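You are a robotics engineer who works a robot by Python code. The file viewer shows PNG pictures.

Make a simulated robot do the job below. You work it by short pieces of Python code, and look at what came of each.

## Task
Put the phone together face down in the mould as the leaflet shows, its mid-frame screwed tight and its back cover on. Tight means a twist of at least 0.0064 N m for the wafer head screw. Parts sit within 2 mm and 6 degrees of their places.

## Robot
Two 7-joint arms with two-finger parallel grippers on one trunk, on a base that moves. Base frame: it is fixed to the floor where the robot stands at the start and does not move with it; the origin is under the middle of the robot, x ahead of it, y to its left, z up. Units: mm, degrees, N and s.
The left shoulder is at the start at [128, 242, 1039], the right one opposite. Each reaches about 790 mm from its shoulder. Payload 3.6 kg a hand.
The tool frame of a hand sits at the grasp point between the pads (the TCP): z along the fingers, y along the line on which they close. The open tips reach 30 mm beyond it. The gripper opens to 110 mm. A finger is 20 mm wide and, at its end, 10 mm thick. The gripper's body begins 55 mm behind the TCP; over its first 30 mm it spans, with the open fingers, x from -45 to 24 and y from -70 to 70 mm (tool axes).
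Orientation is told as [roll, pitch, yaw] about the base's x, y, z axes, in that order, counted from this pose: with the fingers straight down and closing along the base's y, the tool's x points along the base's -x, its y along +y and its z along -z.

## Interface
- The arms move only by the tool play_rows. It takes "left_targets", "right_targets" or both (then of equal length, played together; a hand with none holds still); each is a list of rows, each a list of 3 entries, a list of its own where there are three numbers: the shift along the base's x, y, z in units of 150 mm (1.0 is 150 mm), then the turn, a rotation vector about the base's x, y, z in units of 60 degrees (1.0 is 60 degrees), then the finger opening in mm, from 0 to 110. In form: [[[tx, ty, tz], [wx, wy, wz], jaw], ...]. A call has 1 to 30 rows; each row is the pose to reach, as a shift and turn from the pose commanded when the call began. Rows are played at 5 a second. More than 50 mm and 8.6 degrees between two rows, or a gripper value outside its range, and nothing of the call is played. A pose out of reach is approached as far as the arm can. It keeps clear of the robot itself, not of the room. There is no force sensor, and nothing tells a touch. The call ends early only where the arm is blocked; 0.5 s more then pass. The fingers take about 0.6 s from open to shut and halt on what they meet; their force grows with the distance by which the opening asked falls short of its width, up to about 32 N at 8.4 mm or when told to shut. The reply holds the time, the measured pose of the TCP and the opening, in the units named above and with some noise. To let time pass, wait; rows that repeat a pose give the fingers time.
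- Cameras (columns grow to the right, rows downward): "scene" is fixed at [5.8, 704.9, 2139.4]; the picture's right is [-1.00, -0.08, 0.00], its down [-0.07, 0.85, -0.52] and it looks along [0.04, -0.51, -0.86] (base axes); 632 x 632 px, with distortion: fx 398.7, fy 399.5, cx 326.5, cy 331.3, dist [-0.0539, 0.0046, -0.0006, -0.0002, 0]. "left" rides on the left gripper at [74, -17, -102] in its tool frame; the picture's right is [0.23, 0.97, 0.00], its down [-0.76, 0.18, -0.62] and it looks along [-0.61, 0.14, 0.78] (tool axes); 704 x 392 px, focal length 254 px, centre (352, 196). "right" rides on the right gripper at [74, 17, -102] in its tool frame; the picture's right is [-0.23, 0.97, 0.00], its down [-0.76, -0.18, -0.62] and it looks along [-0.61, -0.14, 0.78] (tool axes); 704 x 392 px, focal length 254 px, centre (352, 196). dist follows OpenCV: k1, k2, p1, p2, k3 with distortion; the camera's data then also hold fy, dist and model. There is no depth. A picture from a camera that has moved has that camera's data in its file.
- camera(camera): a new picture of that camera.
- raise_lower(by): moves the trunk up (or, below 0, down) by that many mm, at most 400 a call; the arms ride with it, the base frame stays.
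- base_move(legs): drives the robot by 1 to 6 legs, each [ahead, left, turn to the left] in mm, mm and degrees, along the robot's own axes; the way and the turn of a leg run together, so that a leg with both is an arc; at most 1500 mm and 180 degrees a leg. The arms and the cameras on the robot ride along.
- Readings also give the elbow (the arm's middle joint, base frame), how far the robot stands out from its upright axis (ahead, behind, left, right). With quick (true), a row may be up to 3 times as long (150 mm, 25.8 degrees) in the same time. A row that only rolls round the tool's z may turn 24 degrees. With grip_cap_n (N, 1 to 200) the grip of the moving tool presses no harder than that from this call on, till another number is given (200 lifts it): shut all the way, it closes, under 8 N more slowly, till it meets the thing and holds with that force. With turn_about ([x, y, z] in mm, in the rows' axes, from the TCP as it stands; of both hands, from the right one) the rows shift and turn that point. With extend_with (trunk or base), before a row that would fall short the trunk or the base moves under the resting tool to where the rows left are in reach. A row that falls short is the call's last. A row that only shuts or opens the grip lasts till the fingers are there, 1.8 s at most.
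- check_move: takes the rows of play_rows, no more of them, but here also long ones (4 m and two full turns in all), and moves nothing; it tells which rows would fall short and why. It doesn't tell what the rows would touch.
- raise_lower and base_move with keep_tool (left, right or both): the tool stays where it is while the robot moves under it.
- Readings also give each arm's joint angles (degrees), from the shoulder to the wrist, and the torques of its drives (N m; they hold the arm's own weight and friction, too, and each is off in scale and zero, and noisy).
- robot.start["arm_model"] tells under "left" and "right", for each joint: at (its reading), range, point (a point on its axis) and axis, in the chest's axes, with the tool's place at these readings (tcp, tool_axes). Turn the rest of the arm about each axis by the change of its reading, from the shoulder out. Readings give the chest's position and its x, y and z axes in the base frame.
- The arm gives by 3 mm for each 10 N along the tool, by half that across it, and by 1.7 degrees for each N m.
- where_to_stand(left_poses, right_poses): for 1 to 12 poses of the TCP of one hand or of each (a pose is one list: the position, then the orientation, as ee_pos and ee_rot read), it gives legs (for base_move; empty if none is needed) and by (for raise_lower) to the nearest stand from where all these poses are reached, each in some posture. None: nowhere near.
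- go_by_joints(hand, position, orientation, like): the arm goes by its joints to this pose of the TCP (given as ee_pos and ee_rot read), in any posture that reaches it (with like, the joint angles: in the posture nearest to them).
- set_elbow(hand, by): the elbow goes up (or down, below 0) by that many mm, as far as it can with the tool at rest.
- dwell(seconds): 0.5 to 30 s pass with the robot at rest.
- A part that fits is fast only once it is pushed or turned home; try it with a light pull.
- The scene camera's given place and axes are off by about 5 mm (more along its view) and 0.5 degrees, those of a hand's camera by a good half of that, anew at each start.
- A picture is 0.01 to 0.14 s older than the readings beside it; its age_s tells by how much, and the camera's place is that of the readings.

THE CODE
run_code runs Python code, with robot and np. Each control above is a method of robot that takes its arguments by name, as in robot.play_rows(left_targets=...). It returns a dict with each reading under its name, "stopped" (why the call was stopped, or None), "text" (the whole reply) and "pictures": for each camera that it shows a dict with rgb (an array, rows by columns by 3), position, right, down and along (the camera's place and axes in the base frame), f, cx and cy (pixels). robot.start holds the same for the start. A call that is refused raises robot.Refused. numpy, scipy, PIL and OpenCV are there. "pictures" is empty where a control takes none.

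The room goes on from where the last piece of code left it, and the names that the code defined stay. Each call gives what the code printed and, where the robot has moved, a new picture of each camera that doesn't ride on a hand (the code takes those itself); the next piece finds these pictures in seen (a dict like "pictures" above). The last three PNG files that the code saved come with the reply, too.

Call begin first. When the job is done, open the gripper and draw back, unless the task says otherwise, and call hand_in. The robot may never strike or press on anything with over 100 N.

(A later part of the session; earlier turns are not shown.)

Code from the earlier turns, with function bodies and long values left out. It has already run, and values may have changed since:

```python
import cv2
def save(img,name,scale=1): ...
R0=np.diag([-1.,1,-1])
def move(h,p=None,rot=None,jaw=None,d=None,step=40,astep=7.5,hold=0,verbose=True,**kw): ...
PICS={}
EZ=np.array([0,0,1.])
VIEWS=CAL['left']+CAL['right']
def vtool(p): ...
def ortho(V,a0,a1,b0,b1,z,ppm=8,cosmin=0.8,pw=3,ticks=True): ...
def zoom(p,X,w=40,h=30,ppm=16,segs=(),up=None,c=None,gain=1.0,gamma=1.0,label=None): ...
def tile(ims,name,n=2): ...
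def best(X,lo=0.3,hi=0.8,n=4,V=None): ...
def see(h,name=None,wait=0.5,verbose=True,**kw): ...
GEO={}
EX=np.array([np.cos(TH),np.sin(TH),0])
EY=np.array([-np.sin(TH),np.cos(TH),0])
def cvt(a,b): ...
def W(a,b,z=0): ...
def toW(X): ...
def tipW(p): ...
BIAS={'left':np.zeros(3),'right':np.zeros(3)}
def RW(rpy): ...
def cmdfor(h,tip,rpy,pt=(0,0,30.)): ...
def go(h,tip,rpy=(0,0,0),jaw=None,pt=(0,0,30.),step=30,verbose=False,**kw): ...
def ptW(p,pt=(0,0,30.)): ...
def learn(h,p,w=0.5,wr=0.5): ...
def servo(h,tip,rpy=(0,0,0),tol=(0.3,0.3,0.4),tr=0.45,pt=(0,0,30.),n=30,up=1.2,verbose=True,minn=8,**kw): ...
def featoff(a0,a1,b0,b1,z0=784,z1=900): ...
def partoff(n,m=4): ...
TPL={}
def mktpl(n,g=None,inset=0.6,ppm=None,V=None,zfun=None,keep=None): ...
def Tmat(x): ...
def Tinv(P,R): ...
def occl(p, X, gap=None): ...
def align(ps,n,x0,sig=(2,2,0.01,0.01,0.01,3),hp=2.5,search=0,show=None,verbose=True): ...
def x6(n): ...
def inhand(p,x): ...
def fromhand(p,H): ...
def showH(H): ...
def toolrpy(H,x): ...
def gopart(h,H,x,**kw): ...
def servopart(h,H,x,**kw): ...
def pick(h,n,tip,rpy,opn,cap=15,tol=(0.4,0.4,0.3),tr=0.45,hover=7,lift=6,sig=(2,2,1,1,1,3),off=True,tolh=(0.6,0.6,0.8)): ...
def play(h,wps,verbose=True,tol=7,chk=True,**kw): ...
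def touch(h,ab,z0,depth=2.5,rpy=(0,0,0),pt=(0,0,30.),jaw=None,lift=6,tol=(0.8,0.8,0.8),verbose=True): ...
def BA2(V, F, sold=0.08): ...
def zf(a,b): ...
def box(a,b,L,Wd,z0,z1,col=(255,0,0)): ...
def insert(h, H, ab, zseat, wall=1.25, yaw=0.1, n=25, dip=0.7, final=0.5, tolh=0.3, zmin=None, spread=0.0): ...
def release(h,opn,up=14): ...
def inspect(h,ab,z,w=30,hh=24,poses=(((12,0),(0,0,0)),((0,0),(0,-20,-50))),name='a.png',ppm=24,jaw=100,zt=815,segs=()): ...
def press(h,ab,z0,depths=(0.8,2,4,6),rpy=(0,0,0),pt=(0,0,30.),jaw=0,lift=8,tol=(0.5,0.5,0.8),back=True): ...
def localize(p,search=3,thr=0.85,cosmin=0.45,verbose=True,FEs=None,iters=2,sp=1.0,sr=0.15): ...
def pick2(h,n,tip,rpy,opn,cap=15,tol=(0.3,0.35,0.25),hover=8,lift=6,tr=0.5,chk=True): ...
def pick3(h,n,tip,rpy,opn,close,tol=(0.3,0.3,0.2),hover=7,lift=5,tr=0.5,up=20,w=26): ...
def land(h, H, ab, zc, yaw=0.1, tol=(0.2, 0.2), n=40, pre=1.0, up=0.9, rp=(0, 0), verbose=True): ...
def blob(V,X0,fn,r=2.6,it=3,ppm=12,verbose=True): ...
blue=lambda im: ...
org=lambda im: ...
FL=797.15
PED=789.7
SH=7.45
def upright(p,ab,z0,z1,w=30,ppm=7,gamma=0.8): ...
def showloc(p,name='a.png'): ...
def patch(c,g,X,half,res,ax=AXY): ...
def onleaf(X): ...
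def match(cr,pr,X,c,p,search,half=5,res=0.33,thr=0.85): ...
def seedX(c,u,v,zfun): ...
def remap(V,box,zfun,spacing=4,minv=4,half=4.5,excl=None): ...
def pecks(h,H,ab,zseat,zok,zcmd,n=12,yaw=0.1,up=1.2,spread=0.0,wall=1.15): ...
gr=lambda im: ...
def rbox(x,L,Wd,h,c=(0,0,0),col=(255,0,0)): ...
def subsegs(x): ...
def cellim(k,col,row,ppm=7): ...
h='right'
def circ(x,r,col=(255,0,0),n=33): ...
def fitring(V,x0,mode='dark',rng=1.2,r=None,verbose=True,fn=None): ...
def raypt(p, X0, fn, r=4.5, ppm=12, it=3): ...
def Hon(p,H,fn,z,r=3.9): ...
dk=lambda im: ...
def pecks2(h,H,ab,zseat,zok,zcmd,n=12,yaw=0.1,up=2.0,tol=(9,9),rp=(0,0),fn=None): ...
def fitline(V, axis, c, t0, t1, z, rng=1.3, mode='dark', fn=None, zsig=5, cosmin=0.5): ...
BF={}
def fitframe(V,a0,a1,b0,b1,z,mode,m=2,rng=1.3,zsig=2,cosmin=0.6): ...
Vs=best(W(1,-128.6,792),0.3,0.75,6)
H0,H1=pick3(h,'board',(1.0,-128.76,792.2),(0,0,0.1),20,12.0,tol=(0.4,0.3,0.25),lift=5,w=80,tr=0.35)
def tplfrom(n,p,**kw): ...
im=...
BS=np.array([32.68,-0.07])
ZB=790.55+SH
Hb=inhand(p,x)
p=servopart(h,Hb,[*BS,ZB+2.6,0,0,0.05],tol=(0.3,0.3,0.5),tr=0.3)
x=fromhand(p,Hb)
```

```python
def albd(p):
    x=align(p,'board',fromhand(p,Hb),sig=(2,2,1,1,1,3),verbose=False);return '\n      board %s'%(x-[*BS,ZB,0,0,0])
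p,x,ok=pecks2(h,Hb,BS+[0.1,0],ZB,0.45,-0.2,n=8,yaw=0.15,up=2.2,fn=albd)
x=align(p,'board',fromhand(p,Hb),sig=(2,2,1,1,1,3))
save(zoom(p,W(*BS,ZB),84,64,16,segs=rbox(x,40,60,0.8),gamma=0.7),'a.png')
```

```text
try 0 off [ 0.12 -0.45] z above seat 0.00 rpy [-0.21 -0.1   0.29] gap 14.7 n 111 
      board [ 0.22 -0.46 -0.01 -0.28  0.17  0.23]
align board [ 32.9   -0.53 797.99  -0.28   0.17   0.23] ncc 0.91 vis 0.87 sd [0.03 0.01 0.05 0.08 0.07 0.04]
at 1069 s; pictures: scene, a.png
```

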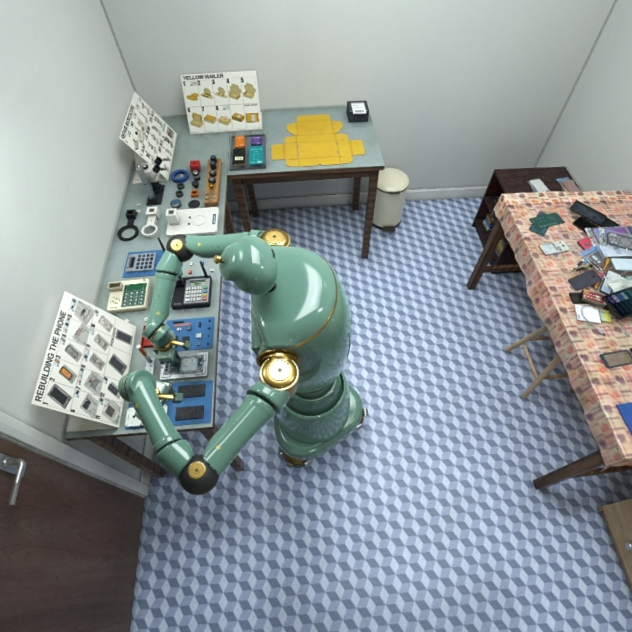

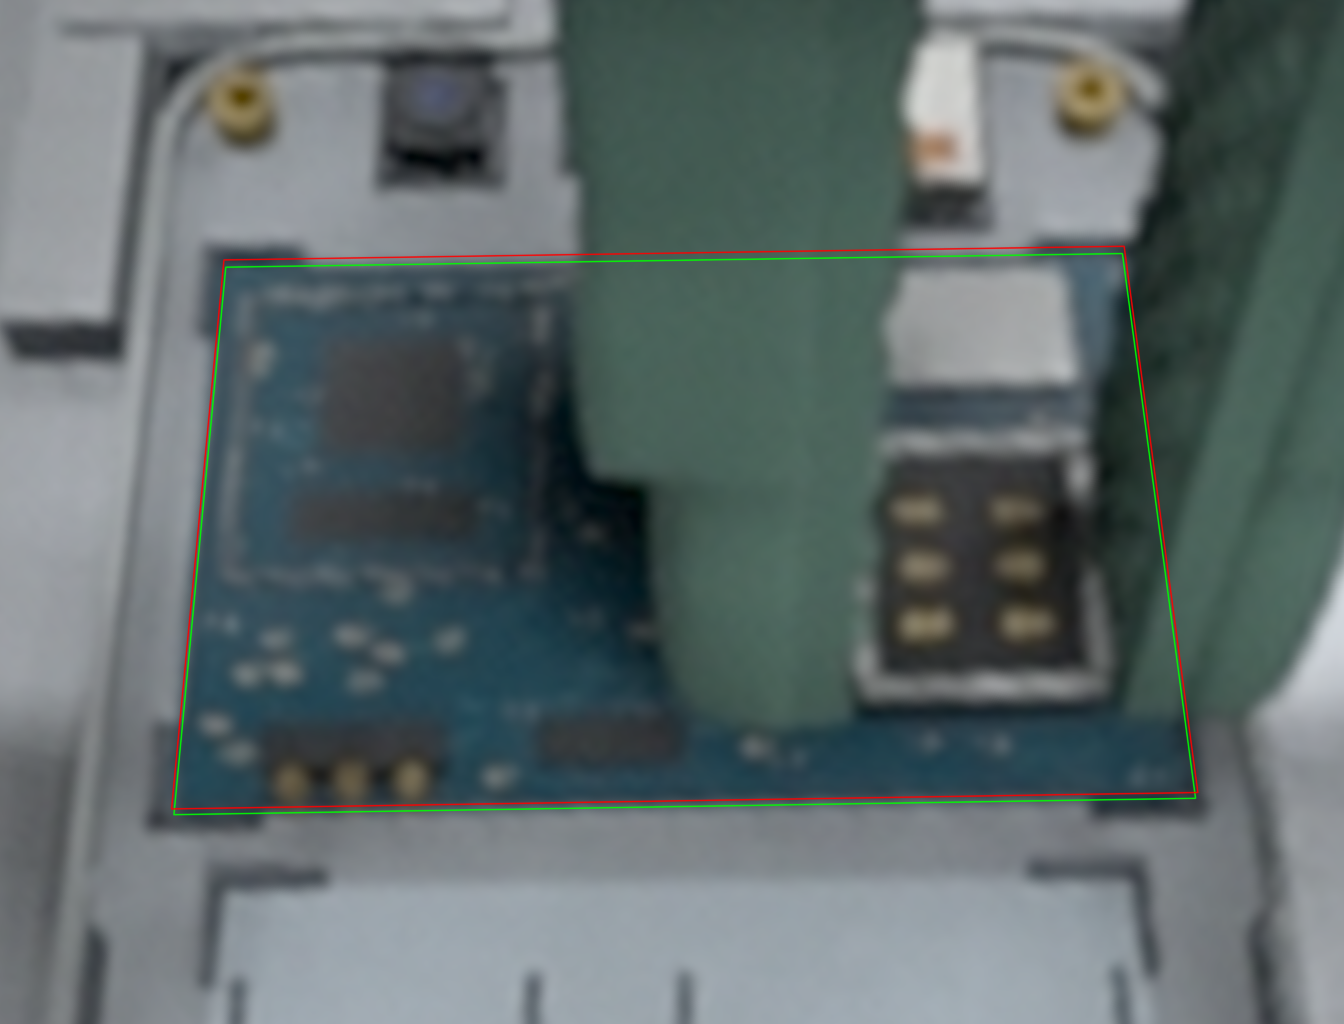

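```python
for d in([0,0.35,0],[0,0,-0.8],[0,0,-1.0]):
    move(h,d=d[0]*EX+d[1]*EY+d[2]*EZ,verbose=False,chk=False);p=see(h,verbose=False);print(fromhand(p,Hb)-[*BS,ZB,0,0,0],albd(p))
```

```text
[ 0.15 -0.44  0.01 -0.21 -0.06  0.28] 
      board [ 0.19 -0.44 -0.04 -0.27  0.17  0.21]
[ 0.09 -0.42  0.01 -0.19 -0.05  0.26] 
      board [ 0.11 -0.43 -0.03 -0.27  0.22  0.2 ]
[ 0.12 -0.41 -0.08 -0.21  0.    0.28] 
      board [ 0.13 -0.42 -0.11 -0.17  0.25  0.27]
at 1071 s; pictures: scene
```

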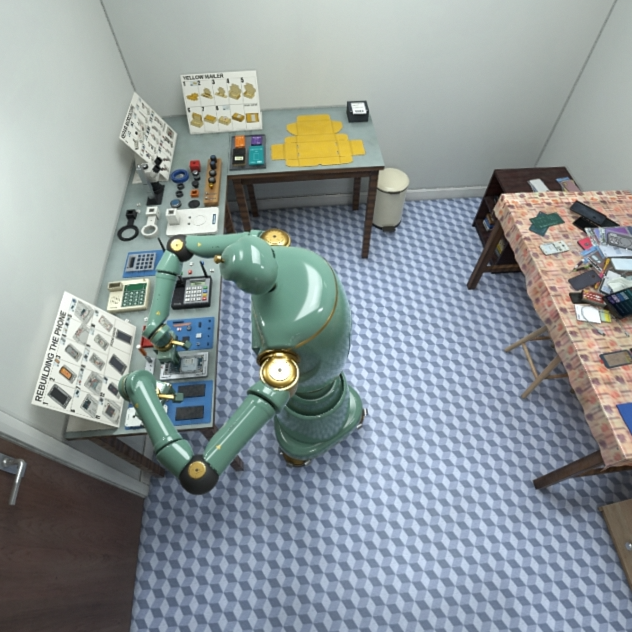

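```python
p,x,ok=pecks2(h,Hb,BS+[0.05,0],ZB,0.45,-0.7,n=12,yaw=0.0,up=1.8,tol=(0.2,0.15),fn=albd)
```

```text
try 0 off [ 0.04 -0.28] z above seat 0.00 rpy [-0.21 -0.05  0.3 ] gap 14.7 n 111 
      board [ 0.06 -0.29  0.05 -0.22  0.26  0.29]
  try 1 off [ 0.08 -0.3 ] z above seat 0.05 rpy [ 0.16 -0.11  0.1 ] gap 14.7 n 110 
      board [ 0.05 -0.29  0.03 -0.1   0.38  0.32]
  try 2 off [ 0.07 -0.31] z above seat 0.07 rpy [ 0.12 -0.08  0.11] gap 14.7 n 112 
      board [ 0.04 -0.31  0.07 -0.2   0.37  0.25]
  try 3 off [ 0.06 -0.32] z above seat 0.09 rpy [ 0.15 -0.13  0.08] gap 14.7 n 111 
      board [ 0.01 -0.3   0.11 -0.12  0.39  0.32]
  try 4 off [ 0.06 -0.31] z above seat 0.08 rpy [ 0.14 -0.11  0.09] gap 14.7 n 111 
      board [ 0.08 -0.29  0.   -0.18  0.35  0.28]
  try 5 off [ 0.11 -0.3 ] z above seat 0.07 rpy [ 0.15 -0.07  0.1 ] gap 14.7 n 110 
      board [ 0.07 -0.28  0.08 -0.08  0.44  0.36]
  try 6 off [ 0.16 -0.42] z above seat 0.04 rpy [ 0.17 -0.1   0.05] gap 14.7 n 110 
      board [ 0.11 -0.4   0.07 -0.18  0.47  0.26]
  try 7 off [ 0.07 -0.34] z above seat 0.08 rpy [ 0.16 -0.09  0.08] gap 14.7 n 111 
      board [ 0.05 -0.33  0.08 -0.13  0.37  0.29]
  try 8 off [ 0.05 -0.33] z above seat 0.09 rpy [ 0.16 -0.12  0.07] gap 14.7 n 111 
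      board [ 0.03 -0.31  0.08 -0.22  0.4   0.26]
  try 9 off [ 0.04 -0.31] z above seat 0.08 rpy [ 0.16 -0.14  0.08] gap 14.7 n 111 
      board [ 0.07 -0.29  0.01 -0.21  0.33  0.27]
  try 10 off [ 0.05 -0.26] z above seat 0.24 rpy [ 0.17 -0.13  0.1 ] gap 14.7 n 112 
      board [ 0.   -0.25  0.4   0.38  0.36  0.46]
  try 11 off [ 0.05 -0.29] z above seat -0.03 rpy [-0.03 -0.02  0.04] gap 14.7 n 109 
      board [ 0.04 -0.29  0.07 -0.01  0.32  0.34]
at 1088 s; pictures: scene
```

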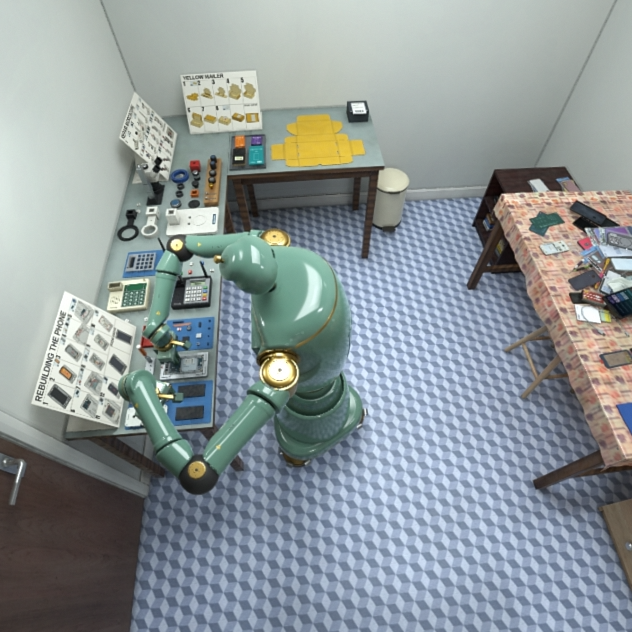

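```python
print(BIAS[h])
move(h,d=-1.0*EY,verbose=False,chk=False);BIAS[h]+=1.0*EY
p=see(h,verbose=False);print(albd(p))
p=release(h,19,up=14)
V7=[]
for tip,r_ in[((20,0,815),(0,0,0)),((45,0,815),(0,0,0)),((20,0,818),(0,-25,0)),((35,5,818),(0,-20,25)),((35,-5,818),(0,-20,-35))]:
    go(h,tip,r_,jaw=105);V7.append(see(h,verbose=False))
mktpl('board',ppm=4,keep=lambda u,v:~((v<-8)&(u<5))&~((v<-12)&(u>6))&~((v>12)&(u<-13)))
XB=align(V7,'board',[*BS,ZB,0,0,0],sig=(2,2,1,1,1,3))
VV=V7
for ax,c,t0,t1 in[('a',8.5,21,25),('a',8.5,-25,-21),('b',26.6,3.5,7),('b',-26.8,3.5,7),('a',-46.9,21,25),('a',-46.9,-25,-21),('b',26.5,-45.5,-42.5),('b',-26.8,-45.5,-42.5)]:
    try:
        x,n,sd=fitline(VV,ax,c,t0,t1,FL+0.45,zsig=0.02);print(ax,t0,'%.2f z-FL %.2f'%(x[0],x[1]-FL),n,sd)
    except Exception as e: print(ax,c,e)
save(ortho(V7,0,73,-38,38,ZB,18,cosmin=0.6),'a.png')
```

```text
[ 1.28 -0.34 -0.27]

      board [ 0.04 -0.3   0.04 -0.1   0.3   0.31]
align board [ 32.71  -0.2  798.06   0.33   0.36   0.48] ncc 0.67 vis 1.00 sd [0.01 0.   0.01 0.02 0.02 0.01]
a 21 8.52 z-FL 0.45 5 [0.05 0.02]
a -25 8.64 z-FL 0.45 5 [0.05 0.02]
b 3.5 26.68 z-FL 0.45 5 [0.05 0.02]
b 3.5 -26.78 z-FL 0.45 5 [0.07 0.02]
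a 21 -46.85 z-FL 0.45 2 [0.08 0.02]
a -25 -46.72 z-FL 0.45 3 [0.05 0.02]
b -45.5 26.45 z-FL 0.45 2 [0.05 0.02]
b -45.5 -26.80 z-FL 0.45 3 [0.06 0.02]
at 1100 s; pictures: scene, a.png
```

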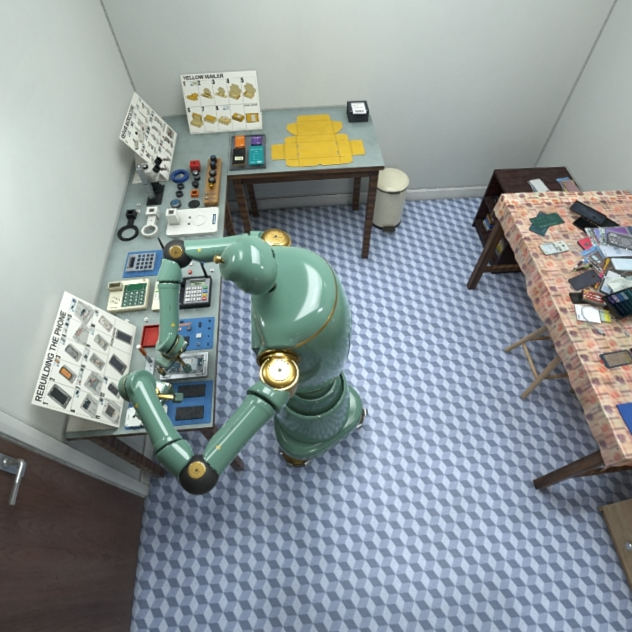

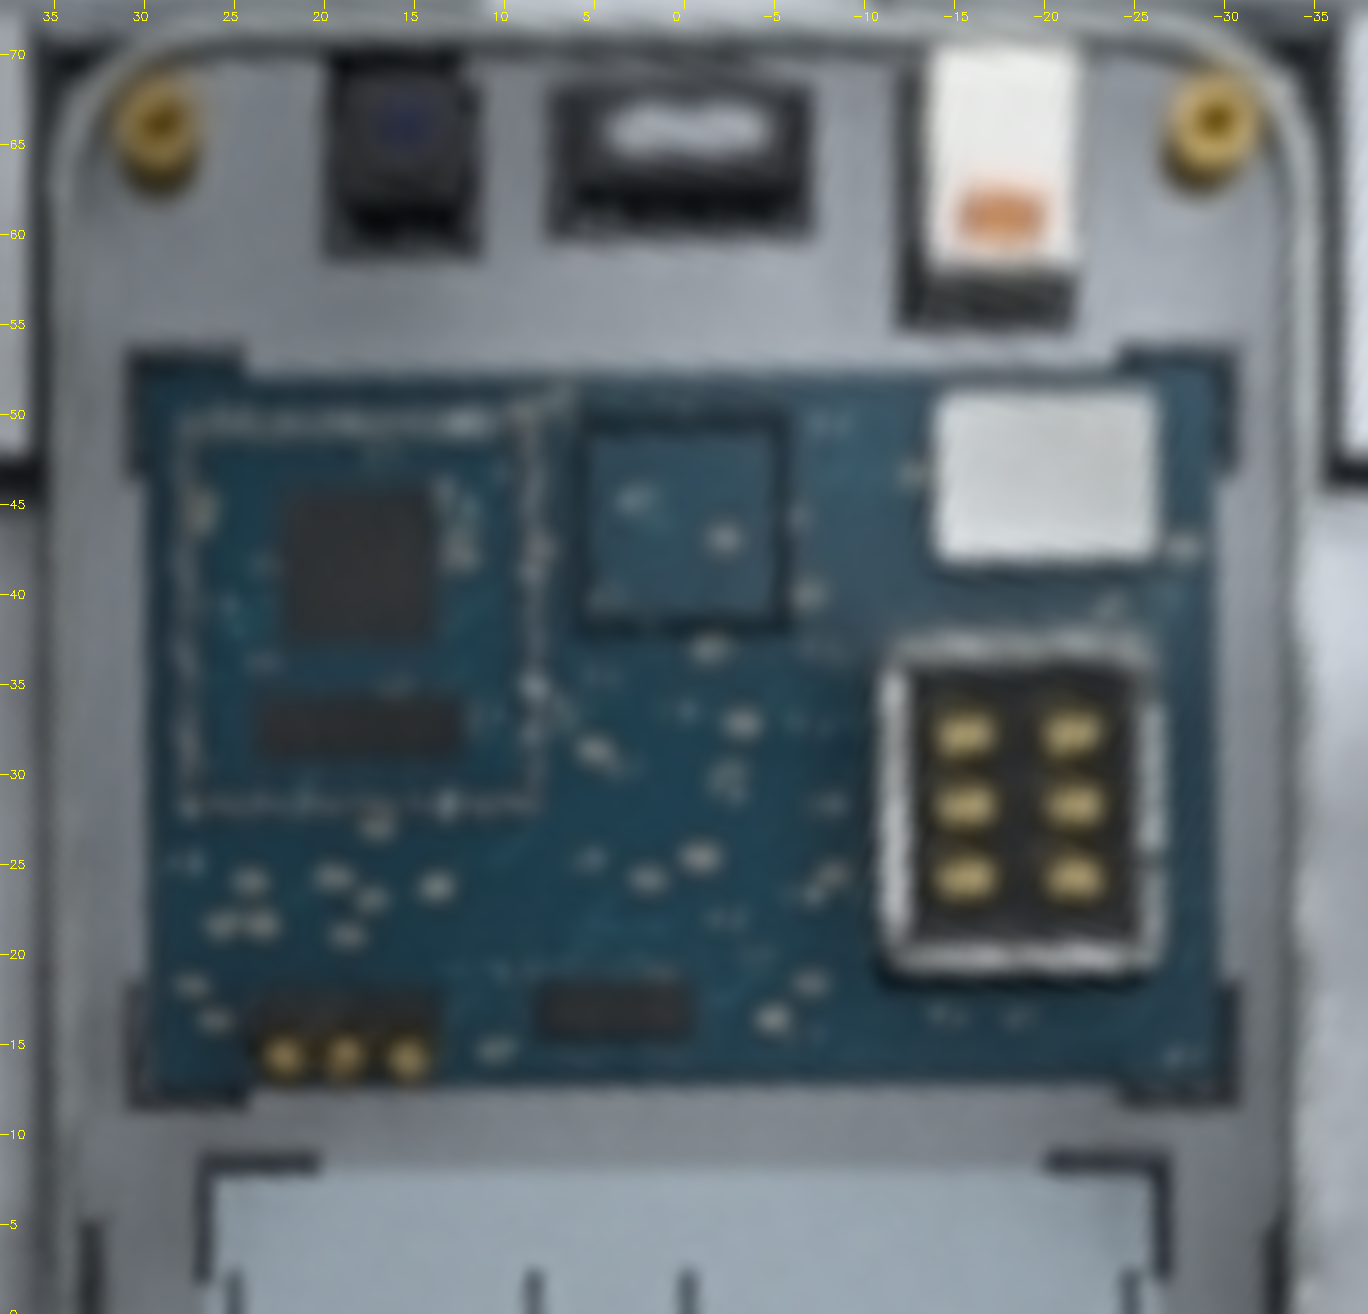

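```python
go(h,(35,0,FL+25),(0,0,0),jaw=105);go(h,(35,0,FL+25),(0,0,0),jaw=0)
w=press(h,(39,12),FL+1.9,depths=(0.8,2,3.5))
go(h,(35,0,FL+25),(0,0,0),jaw=0)
print(featoff(-73,73,-36,36,794,810))
V8=[]
for tip,r_ in[((45,0,815),(0,0,0)),((20,0,813),(0,0,0)),((35,5,818),(0,-20,25)),((20,0,818),(0,-25,0)),((35,-5,818),(0,-20,-35)),((20,-10,818),(0,-15,-75)),((-20,-10,818),(0,-15,-75)),((-35,-5,818),(0,-20,-35)),((-15,0,813),(0,0,0)),((-45,0,813),(0,0,0)),((-35,0,818),(0,-20,0)),((-35,5,818),(0,-20,25))]:
    go(h,tip,r_,jaw=105);V8.append(see(h))
```

```text
press 0.8 [38.53 12.5 ] z-FL 2.17 rpy [-0.07 -0.19  0.21]
  press 2.0 [38.54 12.36] z-FL 1.98 rpy [ 0.   -0.24  0.21]
  press 3.5 [38.58 12.32] z-FL 1.90 rpy [-0.01 -0.25  0.19]
  eased [38.52 12.23] z-FL 2.09
43
see tip [ 45.3    0.67 814.85] rpy [-0.05  0.08  0.12] | read [ 46.56   1.39 815.1 ] gap 105.2 | n 76 e 0.19 [0.03 0.06 0.04]
see tip [ 21.45  -0.25 813.7 ] rpy [-0.06  0.08  0.1 ] | read [ 21.38   0.26 814.  ] gap 105.2 | n 57 e 0.17 [0.04 0.07 0.04]
see tip [ 35.32   5.1  818.1 ] rpy [ -0.07 -19.89  24.98] | read [ 35.59   4.26 817.77] gap 105.2 | n 61 e 0.17 [0.08 0.07 0.12]
see tip [ 19.83  -0.1  818.41] rpy [ -0.01 -25.04   0.02] | read [ 19.46   0.16 818.43] gap 105.2 | n 42 e 0.33 [0.04 0.12 0.06]
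see tip [ 34.03  -4.51 818.64] rpy [ -0.1  -20.21 -34.83] | read [ 34.54  -4.36 819.55] gap 105.2 | n 60 e 0.14 [0.05 0.06 0.05]
see tip [ 20.27  -9.42 817.64] rpy [ -0.07 -14.91 -74.89] | read [ 20.27  -9.7  817.92] gap 105.2 | n 52 e 0.22 [0.05 0.04 0.06]
see tip [-19.1   -9.91 817.76] rpy [ -0.07 -14.88 -74.81] | read [-20.23 -11.08 818.02] gap 105.2 | n 48 e 0.23 [0.08 0.06 0.1 ]
see tip [-34.56  -5.78 816.87] rpy [ -0.01 -20.31 -35.07] | read [-36.34  -5.3  816.26] gap 105.2 | n 20 e 0.21 [0.12 0.14 0.15]
see tip [-15.03  -0.53 811.88] rpy [-0.08 -0.19  0.04] | read [-15.78  -1.23 811.2 ] gap 105.2 | n 56 e 0.21 [0.04 0.08 0.07]
see tip [-43.99  -0.6  813.19] rpy [-0.1  -0.17 -0.03] | read [-42.94  -0.77 812.8 ] gap 105.2 | n 40 e 0.17 [0.04 0.06 0.06]
see tip [-35.01   0.01 818.06] rpy [  0.03 -20.17  -0.02] | read [-35.48  -0.52 819.43] gap 105.2 | n 35 e 0.26 [0.09 0.12 0.16]
see tip [-35.76   4.83 817.19] rpy [ -0.17 -20.06  25.21] | read [-36.41   5.18 816.11] gap 105.2 | n 55 e 0.21 [0.07 0.08 0.07]
at 1130 s; pictures: scene
```

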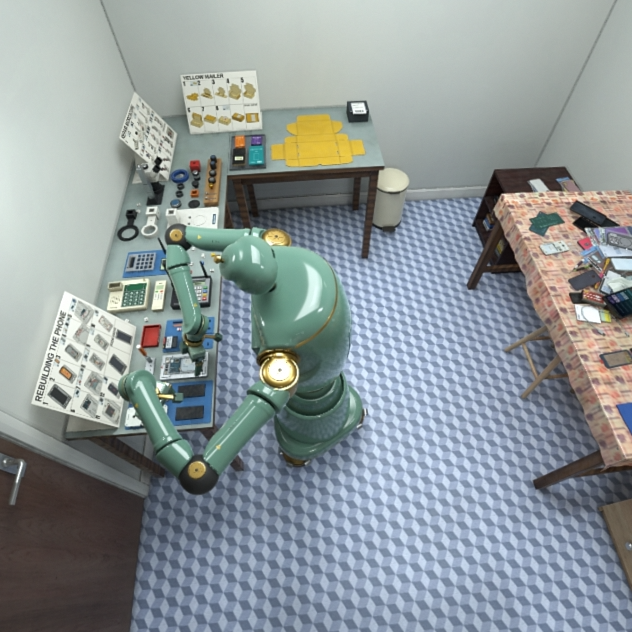

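```python
zf2=lambda a,b:(798.3 if abs(a)<73 and abs(b)<36 else zf(a,b))
remap(V8,(-100,100,-150,80),zf2)
for p in V8: print(p['loc'][0],end=' ')
XB=align(V8[:6],'board',[*BS,ZB,0,0,0],sig=(2,2,1,1,1,3))
def onboard(ab,z):
    P,R=Tmat(XB);P0,R0_=Tmat(x6('board'));return toW(P+R@(R0_.T@(W(*ab,z)-P0)))
for k in BF: print(k,onboard(BF[k][:2],BF[k][4]))
BG={}
for k,mode in(('sim','light'),('shield','light'),('cam','dark')):
    c=onboard(BF[k][:2],BF[k][4]);L,Wd=BF[k][2:4]
    BG[k]=fitframe(V8[:6],c[0]-L/2,c[0]+L/2,c[1]-Wd/2,c[1]+Wd/2,c[2],mode,zsig=0.3,cosmin=0.5)
ims=[]
for n in('sim','shield','rcam'):
    g=GEO[n];Vs=best(W(g[0],g[1],g[5]),0.3,0.75,2)+best(W(g[0],g[1],g[5]),0.85,1,1)
    ims+=[zoom(p,W(g[0],g[1],g[5]-1),28,28,18,segs=box(g[0],g[1],g[2],g[3],PED,g[5]),gamma=0.8) for p in Vs]
tile(ims,'a.png',3)
```

```text
BA2 feats 267 new 91 obs 1188 med 0.153 90% 0.49
BA2 feats 252 new 76 obs 1096 med 0.149 90% 0.49
added 57 dropped 7
76 57 61 42 60 52 48 20 56 40 35 55 align board [ 32.92  -0.36 798.09   0.4    0.25   0.47] ncc 0.68 vis 1.00 sd [0.   0.   0.01 0.02 0.02 0.01]
sim [ 27.02 -18.2  801.92]
shield [ 38.71  17.78 799.06]
cam [ 43.83   0.04 798.47]
   a 18.63 z 801.82 6 [0.11 0.13]
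   a 35.47 z 801.90 6 [0.1  0.11]
   b -25.10 z 801.89 4 [0.06 0.21]
   b -11.22 z 801.81 6 [0.07 0.16]
[ 27.05 -18.16  16.84  13.88 801.85]
   a 28.07 z 799.02 6 [0.06 0.09]
   a 49.09 z 798.98 4 [0.2  0.31]
   b 8.18 z 799.20 6 [0.05 0.12]
   b 27.34 z 798.70 6 [0.05 0.15]
[ 38.58  17.76  21.02  19.16 798.97]
   a 38.14 z 798.42 6 [0.1  0.12]
   a 49.38 z 798.59 6 [0.11 0.17]
   b -5.49 z 798.50 6 [0.04 0.08]
   b 5.68 z 798.05 6 [0.05 0.12]
[ 43.76   0.09  11.23  11.17 798.39]
at 1130 s; pictures: a.png
```

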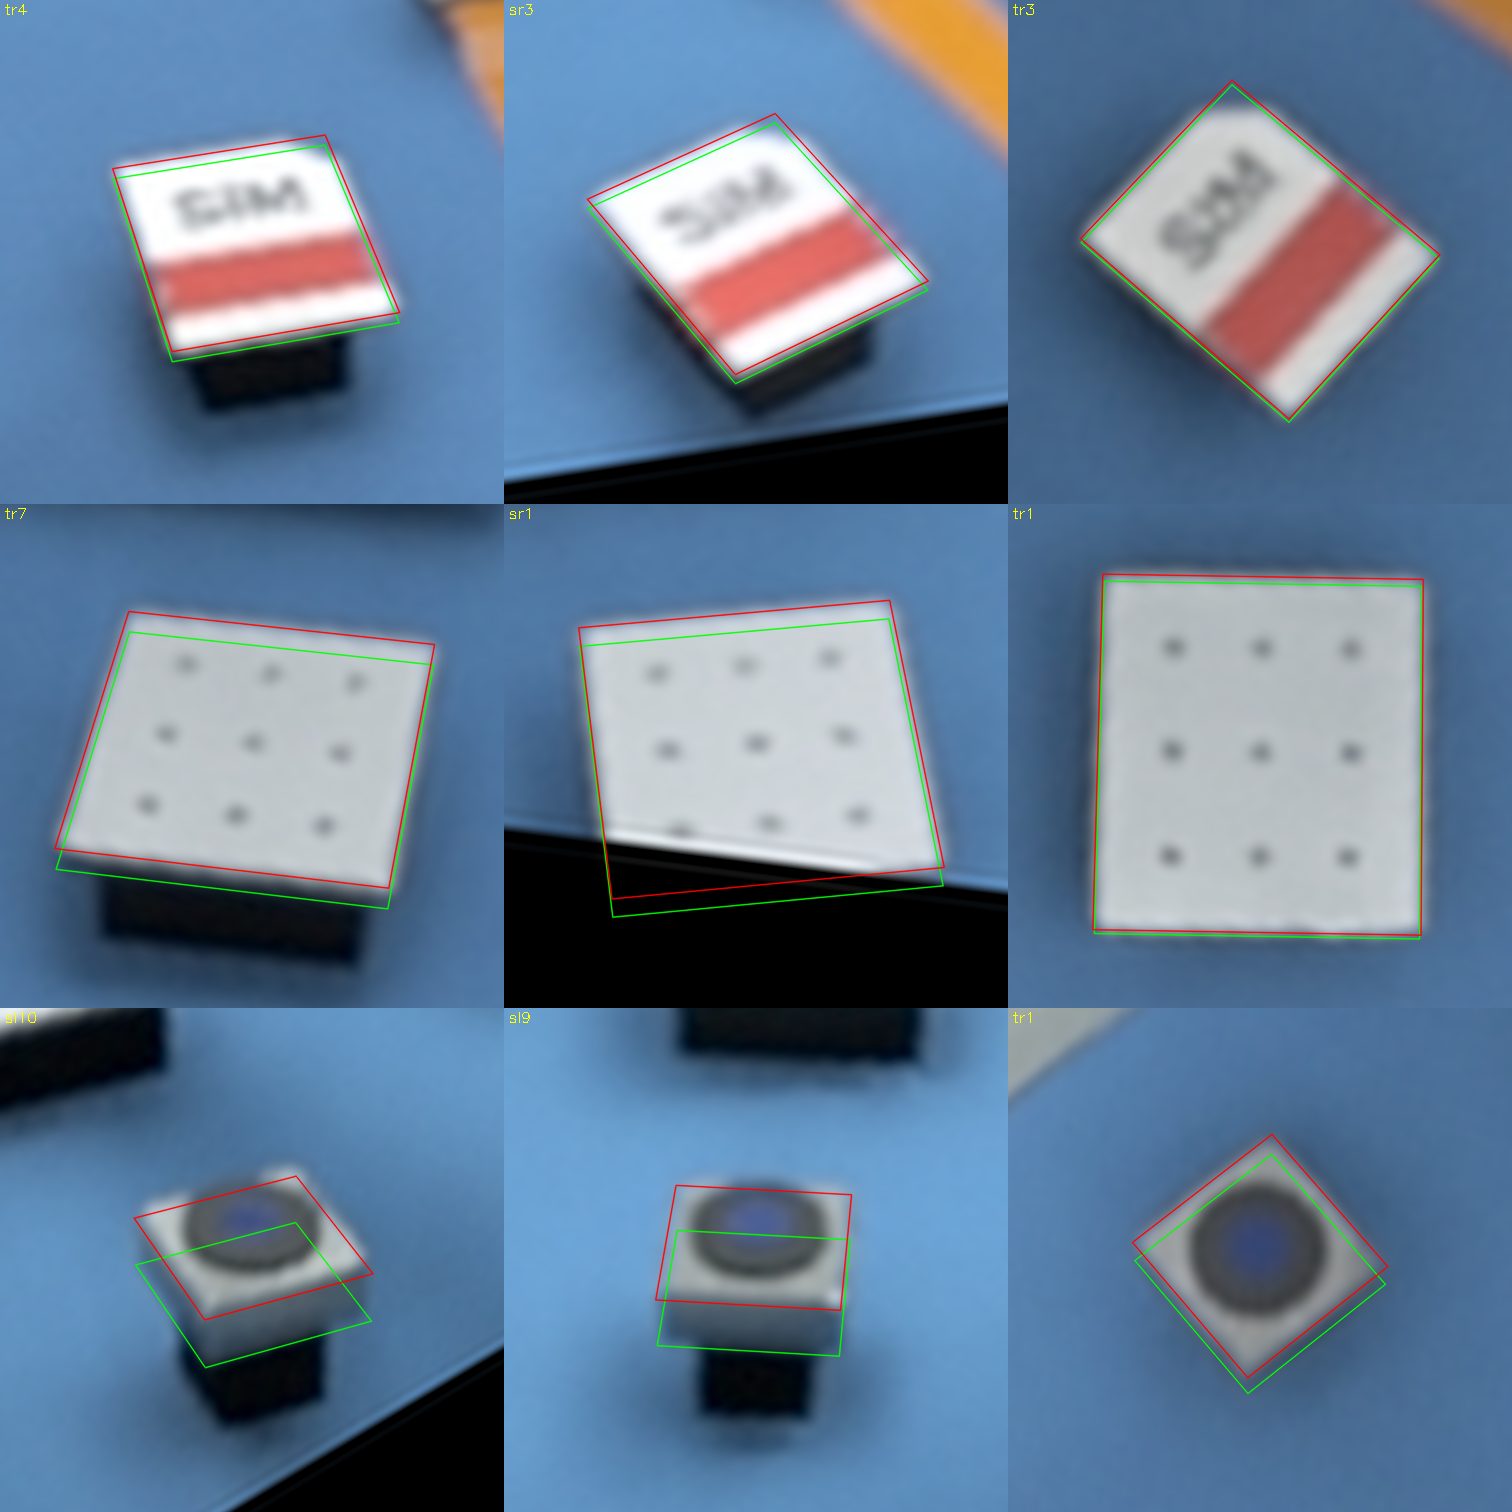

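```python
go(h,(-20,-20,850),(0,0,0),jaw=60)
go(h,(36.9,-166.55,850),(0,0,0),jaw=17)
H0,H1=pick3(h,'sim',(36.92,-166.55,789.2),(0,0,0.15),16.5,10.4,tol=(0.5,0.25,0.15),lift=5,w=30,tr=0.35)
tplfrom('sim',PICS['g_sim0'],ppm=8,inset=-0.6)
for k in '012':
    q=PICS['g_sim'+k];x,im=align(q,'sim',fromhand(q,H0),sig=(2,2,0.3,1,1,3),show=24);Hs=inhand(q,x);showH(Hs)
save(im,'b.png')
```

```text
servo right tries 10 ok True at [  37.38 -166.58  789.06] err [ 0.46 -0.03 -0.14] rot [-0.19  0.17 -0.01] gap 17.1 n 56 sd [0.06 0.03 0.16]
see tip [  36.76 -166.42  789.67] rpy [ 0.32 -0.17  0.11] | read [  36.23 -167.01  789.6 ] gap 10.3 | n 65 e 0.22 [0.06 0.03 0.17]
in hand [ 0.46  0.03 -1.39] [ 0.16 -0.2   0.04]
in hand [-0.16 -0.13 -0.78] [-0.32  0.17  0.07]
see tip [  37.72 -166.41  794.27] rpy [ 0.32 -0.14  0.12] | read [  37.83 -166.58  794.3 ] gap 10.1 | n 66 e 0.22 [0.05 0.03 0.17]
align sim [  36.92 -166.55  790.45   -0.      0.      0.18] ncc 1.00 vis 1.00 sd [0.1  0.04 0.19 0.45 0.33 0.25]
in hand [ 0.46  0.03 -1.39] [ 0.16 -0.2   0.04]
align sim [  38.81 -166.43  790.71    8.93    2.65  -14.84] ncc 0.88 vis 0.58 sd [0.14 0.06 0.23 0.58 0.44 0.42]
in hand [-2.05 -0.01 -1.03] [  8.58   2.73 -14.97]
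align sim [  39.71 -166.99  795.44   -0.19   -1.79   19.26] ncc -0.02 vis 0.57 sd [0.13 0.05 0.23 0.63 0.52 0.46]
in hand [-1.98 -0.57 -1.17] [-0.45 -1.55 19.15]
at 1151 s; pictures: scene, a.png, b.png
```

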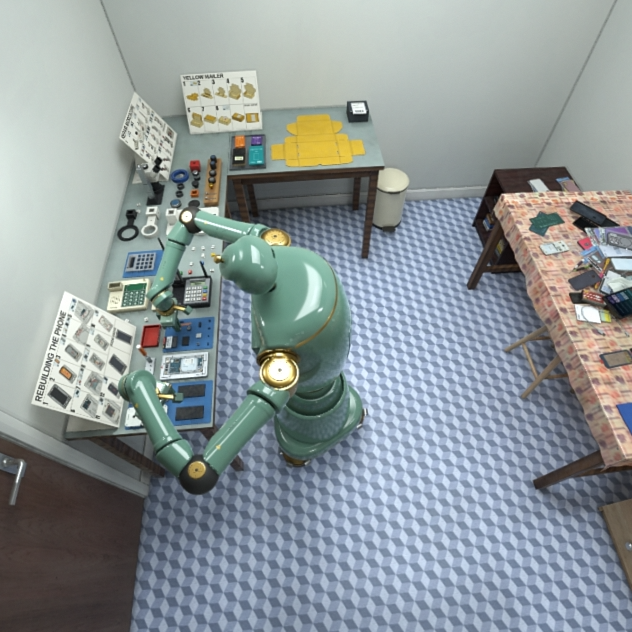

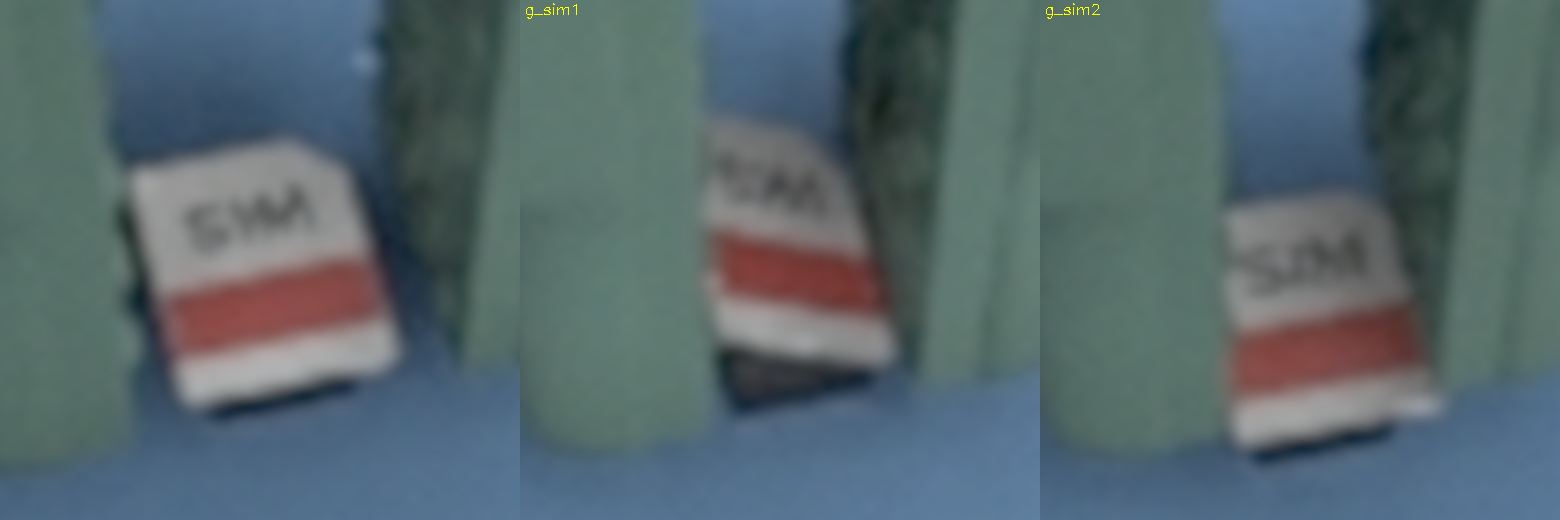

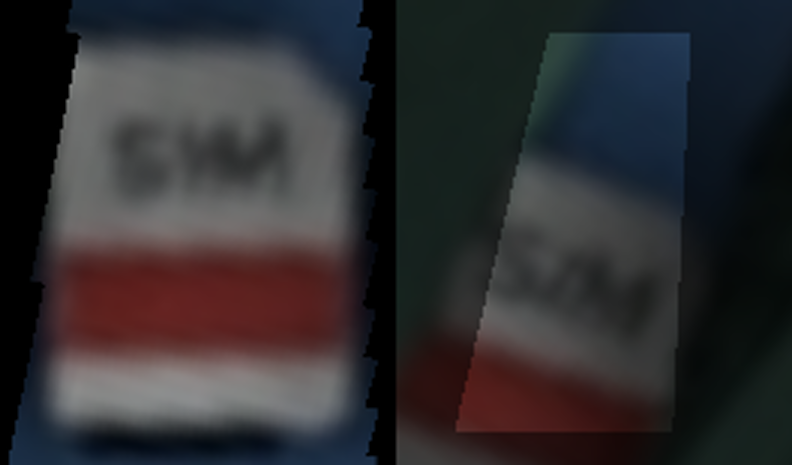

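```python
move(h,d=[0,0,5],step=3,verbose=False)
Vs=[]
for tip,r_ in[((45,-166,806),(0,0,0)),((37,-166,808),(0,-22,0)),((37,-166,810),(0,-15,-50))]:
    go(h,tip,r_,jaw=70);Vs.append(see(h))
mktpl('sim',ppm=8,inset=-0.6)
print(align(Vs,'sim',x6('sim'),sig=(2,2,0.5,2,2,5)))
x=align(Vs,'sim',x6('sim'),sig=(2,2,0.01,0.01,0.01,5))
tile([zoom(p,W(*x[:3]),28,28,18,segs=rbox(x,15,12,0.76),gamma=0.8) for p in Vs],'a.png',3)
```

```text
see tip [  46.23 -165.19  805.62] rpy [ 0.36 -0.11  0.18] | read [  44.41 -165.    805.1 ] gap 69.3 | n 38 e 0.23 [0.05 0.05 0.14]
see tip [  37.58 -165.03  807.88] rpy [ -0.07 -21.75  -0.03] | read [  38.3  -165.37  807.96] gap 69.3 | n 35 e 0.39 [0.11 0.05 0.16]
see tip [  37.71 -165.52  810.34] rpy [ -0.14 -14.91 -49.48] | read [  37.41 -166.45  810.42] gap 69.3 | n 68 e 0.22 [0.04 0.03 0.06]
align sim [  37.06 -167.21  790.37   -0.16   -0.33   -0.65] ncc 0.98 vis 1.00 sd [0.02 0.02 0.03 0.21 0.16 0.14]
[  37.06 -167.21  790.37   -0.16   -0.33   -0.65]
align sim [  37.   -167.18  790.45    0.      0.     -0.65] ncc 0.98 vis 1.00 sd [0.01 0.02 0.01 0.01 0.01 0.13]
at 1156 s; pictures: scene, a.png
```

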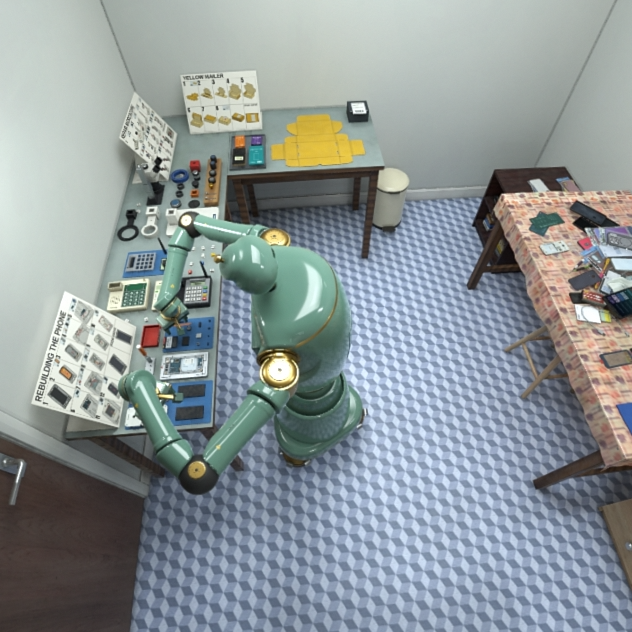

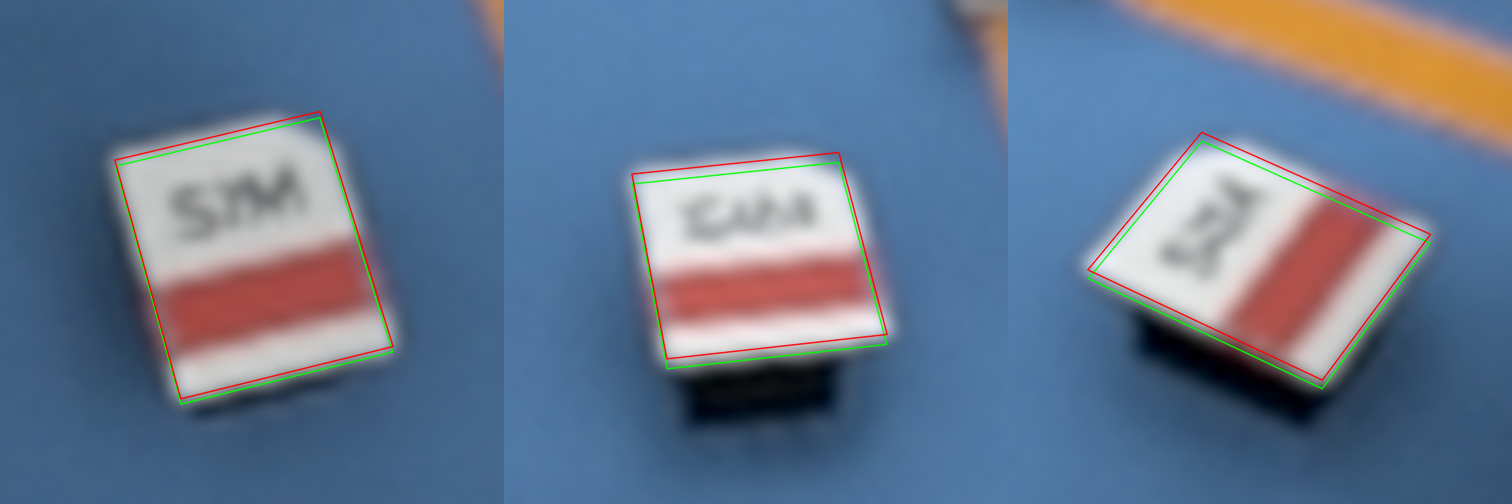

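```python
GEO0={k:v.copy() for k,v in GEO.items()}
TPL0={'sim':TPL['sim']}
GEO['sim']=np.array([37.0,-167.18,15.2,12.2,-0.65,790.45])
def pick4(h,n,tip,rpy,opn,close,tol=(0.3,0.3,0.2),hover=7,tr=0.5,up=20,w=26,nmax=40):
    tip=np.array(tip,float)
    go(h,tip+[0,0,up],rpy,jaw=opn)
    p=servo(h,tip+[0,0,hover],rpy,tol=(0.6,0.6,0.8),tr=0.6,verbose=False)
    p=servo(h,tip,rpy,tol=tol,tr=tr,n=nmax);PICS['g_'+n+'0']=p
    partoff(n,3)
    move(h,jaw=close,hold=2,verbose=False)
    p1=see(h,'g_'+n+'1')
    H0=inhand(p,x6(n));H1=inhand(p1,x6(n));showH(H0);showH(H1)
    tile([zoom(q,vtool(q)[0]+vtool(q)[1]@H1[0],w,w,640/w,gamma=0.6) for q in(p,p1)],'a.png',2)
    return H0,H1
H0,H1=pick4(h,'sim',(37.0,-167.18,788.2),(0,0,-0.6),16.5,10.9,tol=(0.5,0.25,0.2),w=30,tr=0.4)
for k in '01':
    q=PICS['g_sim'+k];x,im=align(q,'sim',x6('sim'),sig=(2,2,0.3,2,2,3),show=24);Hs=inhand(q,x);showH(Hs)
save(im,'b.png')
```

```text
servo right tries 1 ok True at [  36.75 -167.05  788.31] err [-0.25  0.13  0.11] rot [ 0.01 -0.03  0.23] gap 16.5 n 57 sd [0.06 0.03 0.17]
see tip [  36.75 -167.56  788.07] rpy [-0.03 -0.02 -0.36] | read [  36.83 -168.11  788.6 ] gap 11.5 | n 61 e 0.21 [0.06 0.03 0.17]
in hand [-0.26 -0.13 -2.14] [-0.    0.03 -0.28]
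in hand [-0.25  0.38 -2.38] [ 0.03  0.02 -0.29]
align sim [  37.15 -167.17  790.37   -0.     -1.07   -0.92] ncc 0.98 vis 0.96 sd [0.1  0.04 0.18 0.48 0.35 0.25]
in hand [-0.4  -0.12 -2.06] [-0.   -1.04 -0.54]
align sim [  37.15 -167.43  790.44    1.89   -1.12   -2.04] ncc 0.96 vis 0.65 sd [0.12 0.07 0.22 0.64 0.41 0.41]
in hand [-0.4   0.13 -2.37] [ 1.92 -1.1  -1.68]
at 1163 s; pictures: scene, a.png, b.png
```

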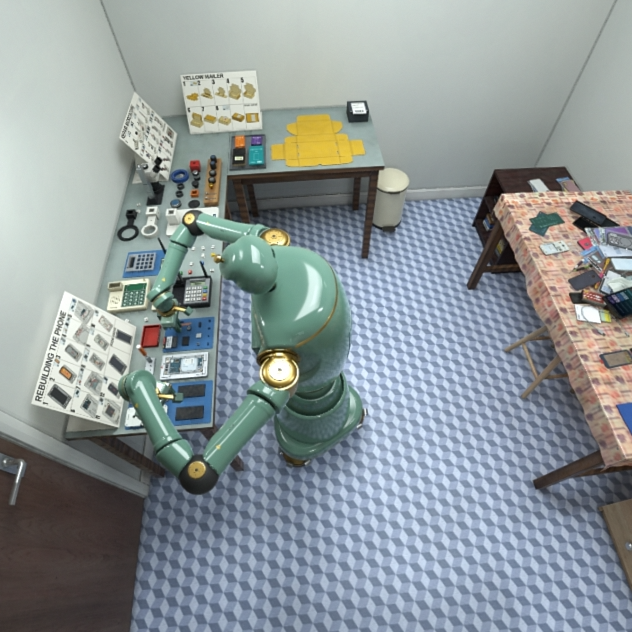

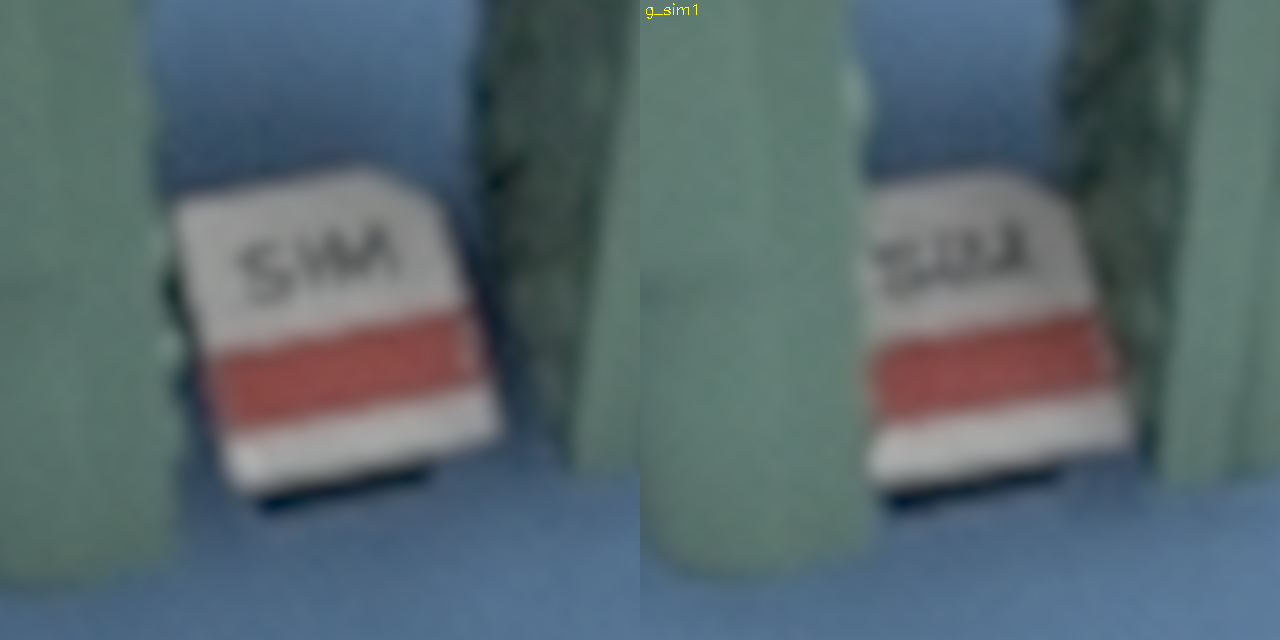

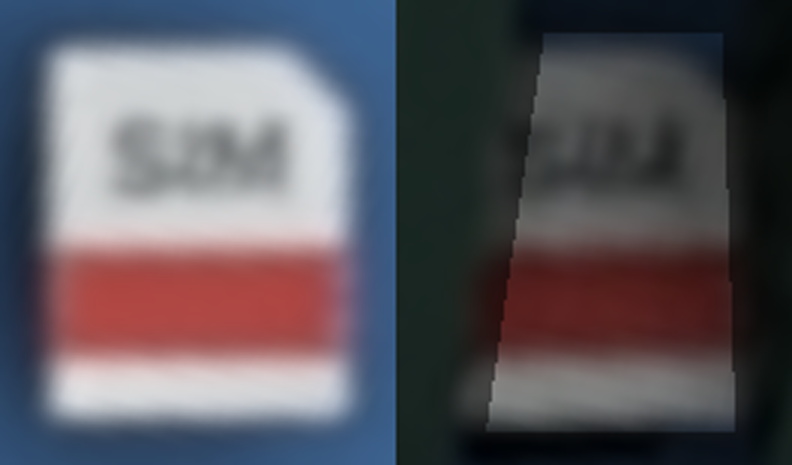

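```python
move(h,d=[0,0,5],step=2,verbose=False);q=see(h,'g_sim2')
def refit(q,n,H,sig=(1,1,0.1,3,3,0.3),**kw):
    x=align(q,n,fromhand(q,H),sig=sig,**kw);return inhand(q,x)
Hs=(np.array([-0.3,0.0,30-2.37]),R0.T@np.eye(3))
Hs=refit(q,'sim',Hs);showH(Hs)
assert abs(Hs[0][0])<1.5 and q['gap']>11.1
SS=np.array([27.04,-18.17]);ZR=801.9
move(h,d=[0,0,25],step=8,verbose=False)
go(h,(*SS,830),(0,0,0.4),step=20)
p=servo(h,np.array([*SS,ZR+5]),(0,0,0.4),tol=(0.5,0.5,0.6))
H2=refit(p,'sim',Hs);showH(H2)
x=fromhand(p,H2)
tile([zoom(q,W(*fromhand(q,Hs)[:3]),34,34,20,segs=rbox(fromhand(q,Hs),15,12,0.76),gamma=0.6),zoom(p,W(*x[:3]),34,34,20,segs=rbox(x,15,12,0.76)+rbox([*SS,ZR,0,0,0.4],16.87,13.9,0,col=(255,255,0)),gamma=0.6)],'a.png')
```

```text
see tip [  36.95 -168.11  793.06] rpy [ 0.08  0.08 -0.4 ] | read [  37.08 -168.67  791.9 ] gap 11.5 | n 63 e 0.19 [0.05 0.03 0.15]
align sim [  37.34 -168.1   795.42    4.5    -1.65   -0.45] ncc 0.93 vis 0.65 sd [0.06 0.06 0.1  0.58 0.44 0.25]
in hand [-0.38  0.02 -2.37] [ 4.43 -1.73 -0.04]
servo right tries 2 ok True at [ 26.76 -18.16 806.96] err [-0.28  0.01  0.06] rot [ 0.27 -0.14  0.11] gap 11.5 n 111 sd [0.02 0.03 0.04]
align sim [ 26.86 -18.07 809.33   5.03   2.24   0.38] ncc 0.81 vis 0.65 sd [0.06 0.06 0.1  0.54 0.33 0.24]
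in hand [-0.11  0.1  -2.36] [ 4.79  2.43 -0.13]
at 1170 s; pictures: scene, a.png
```

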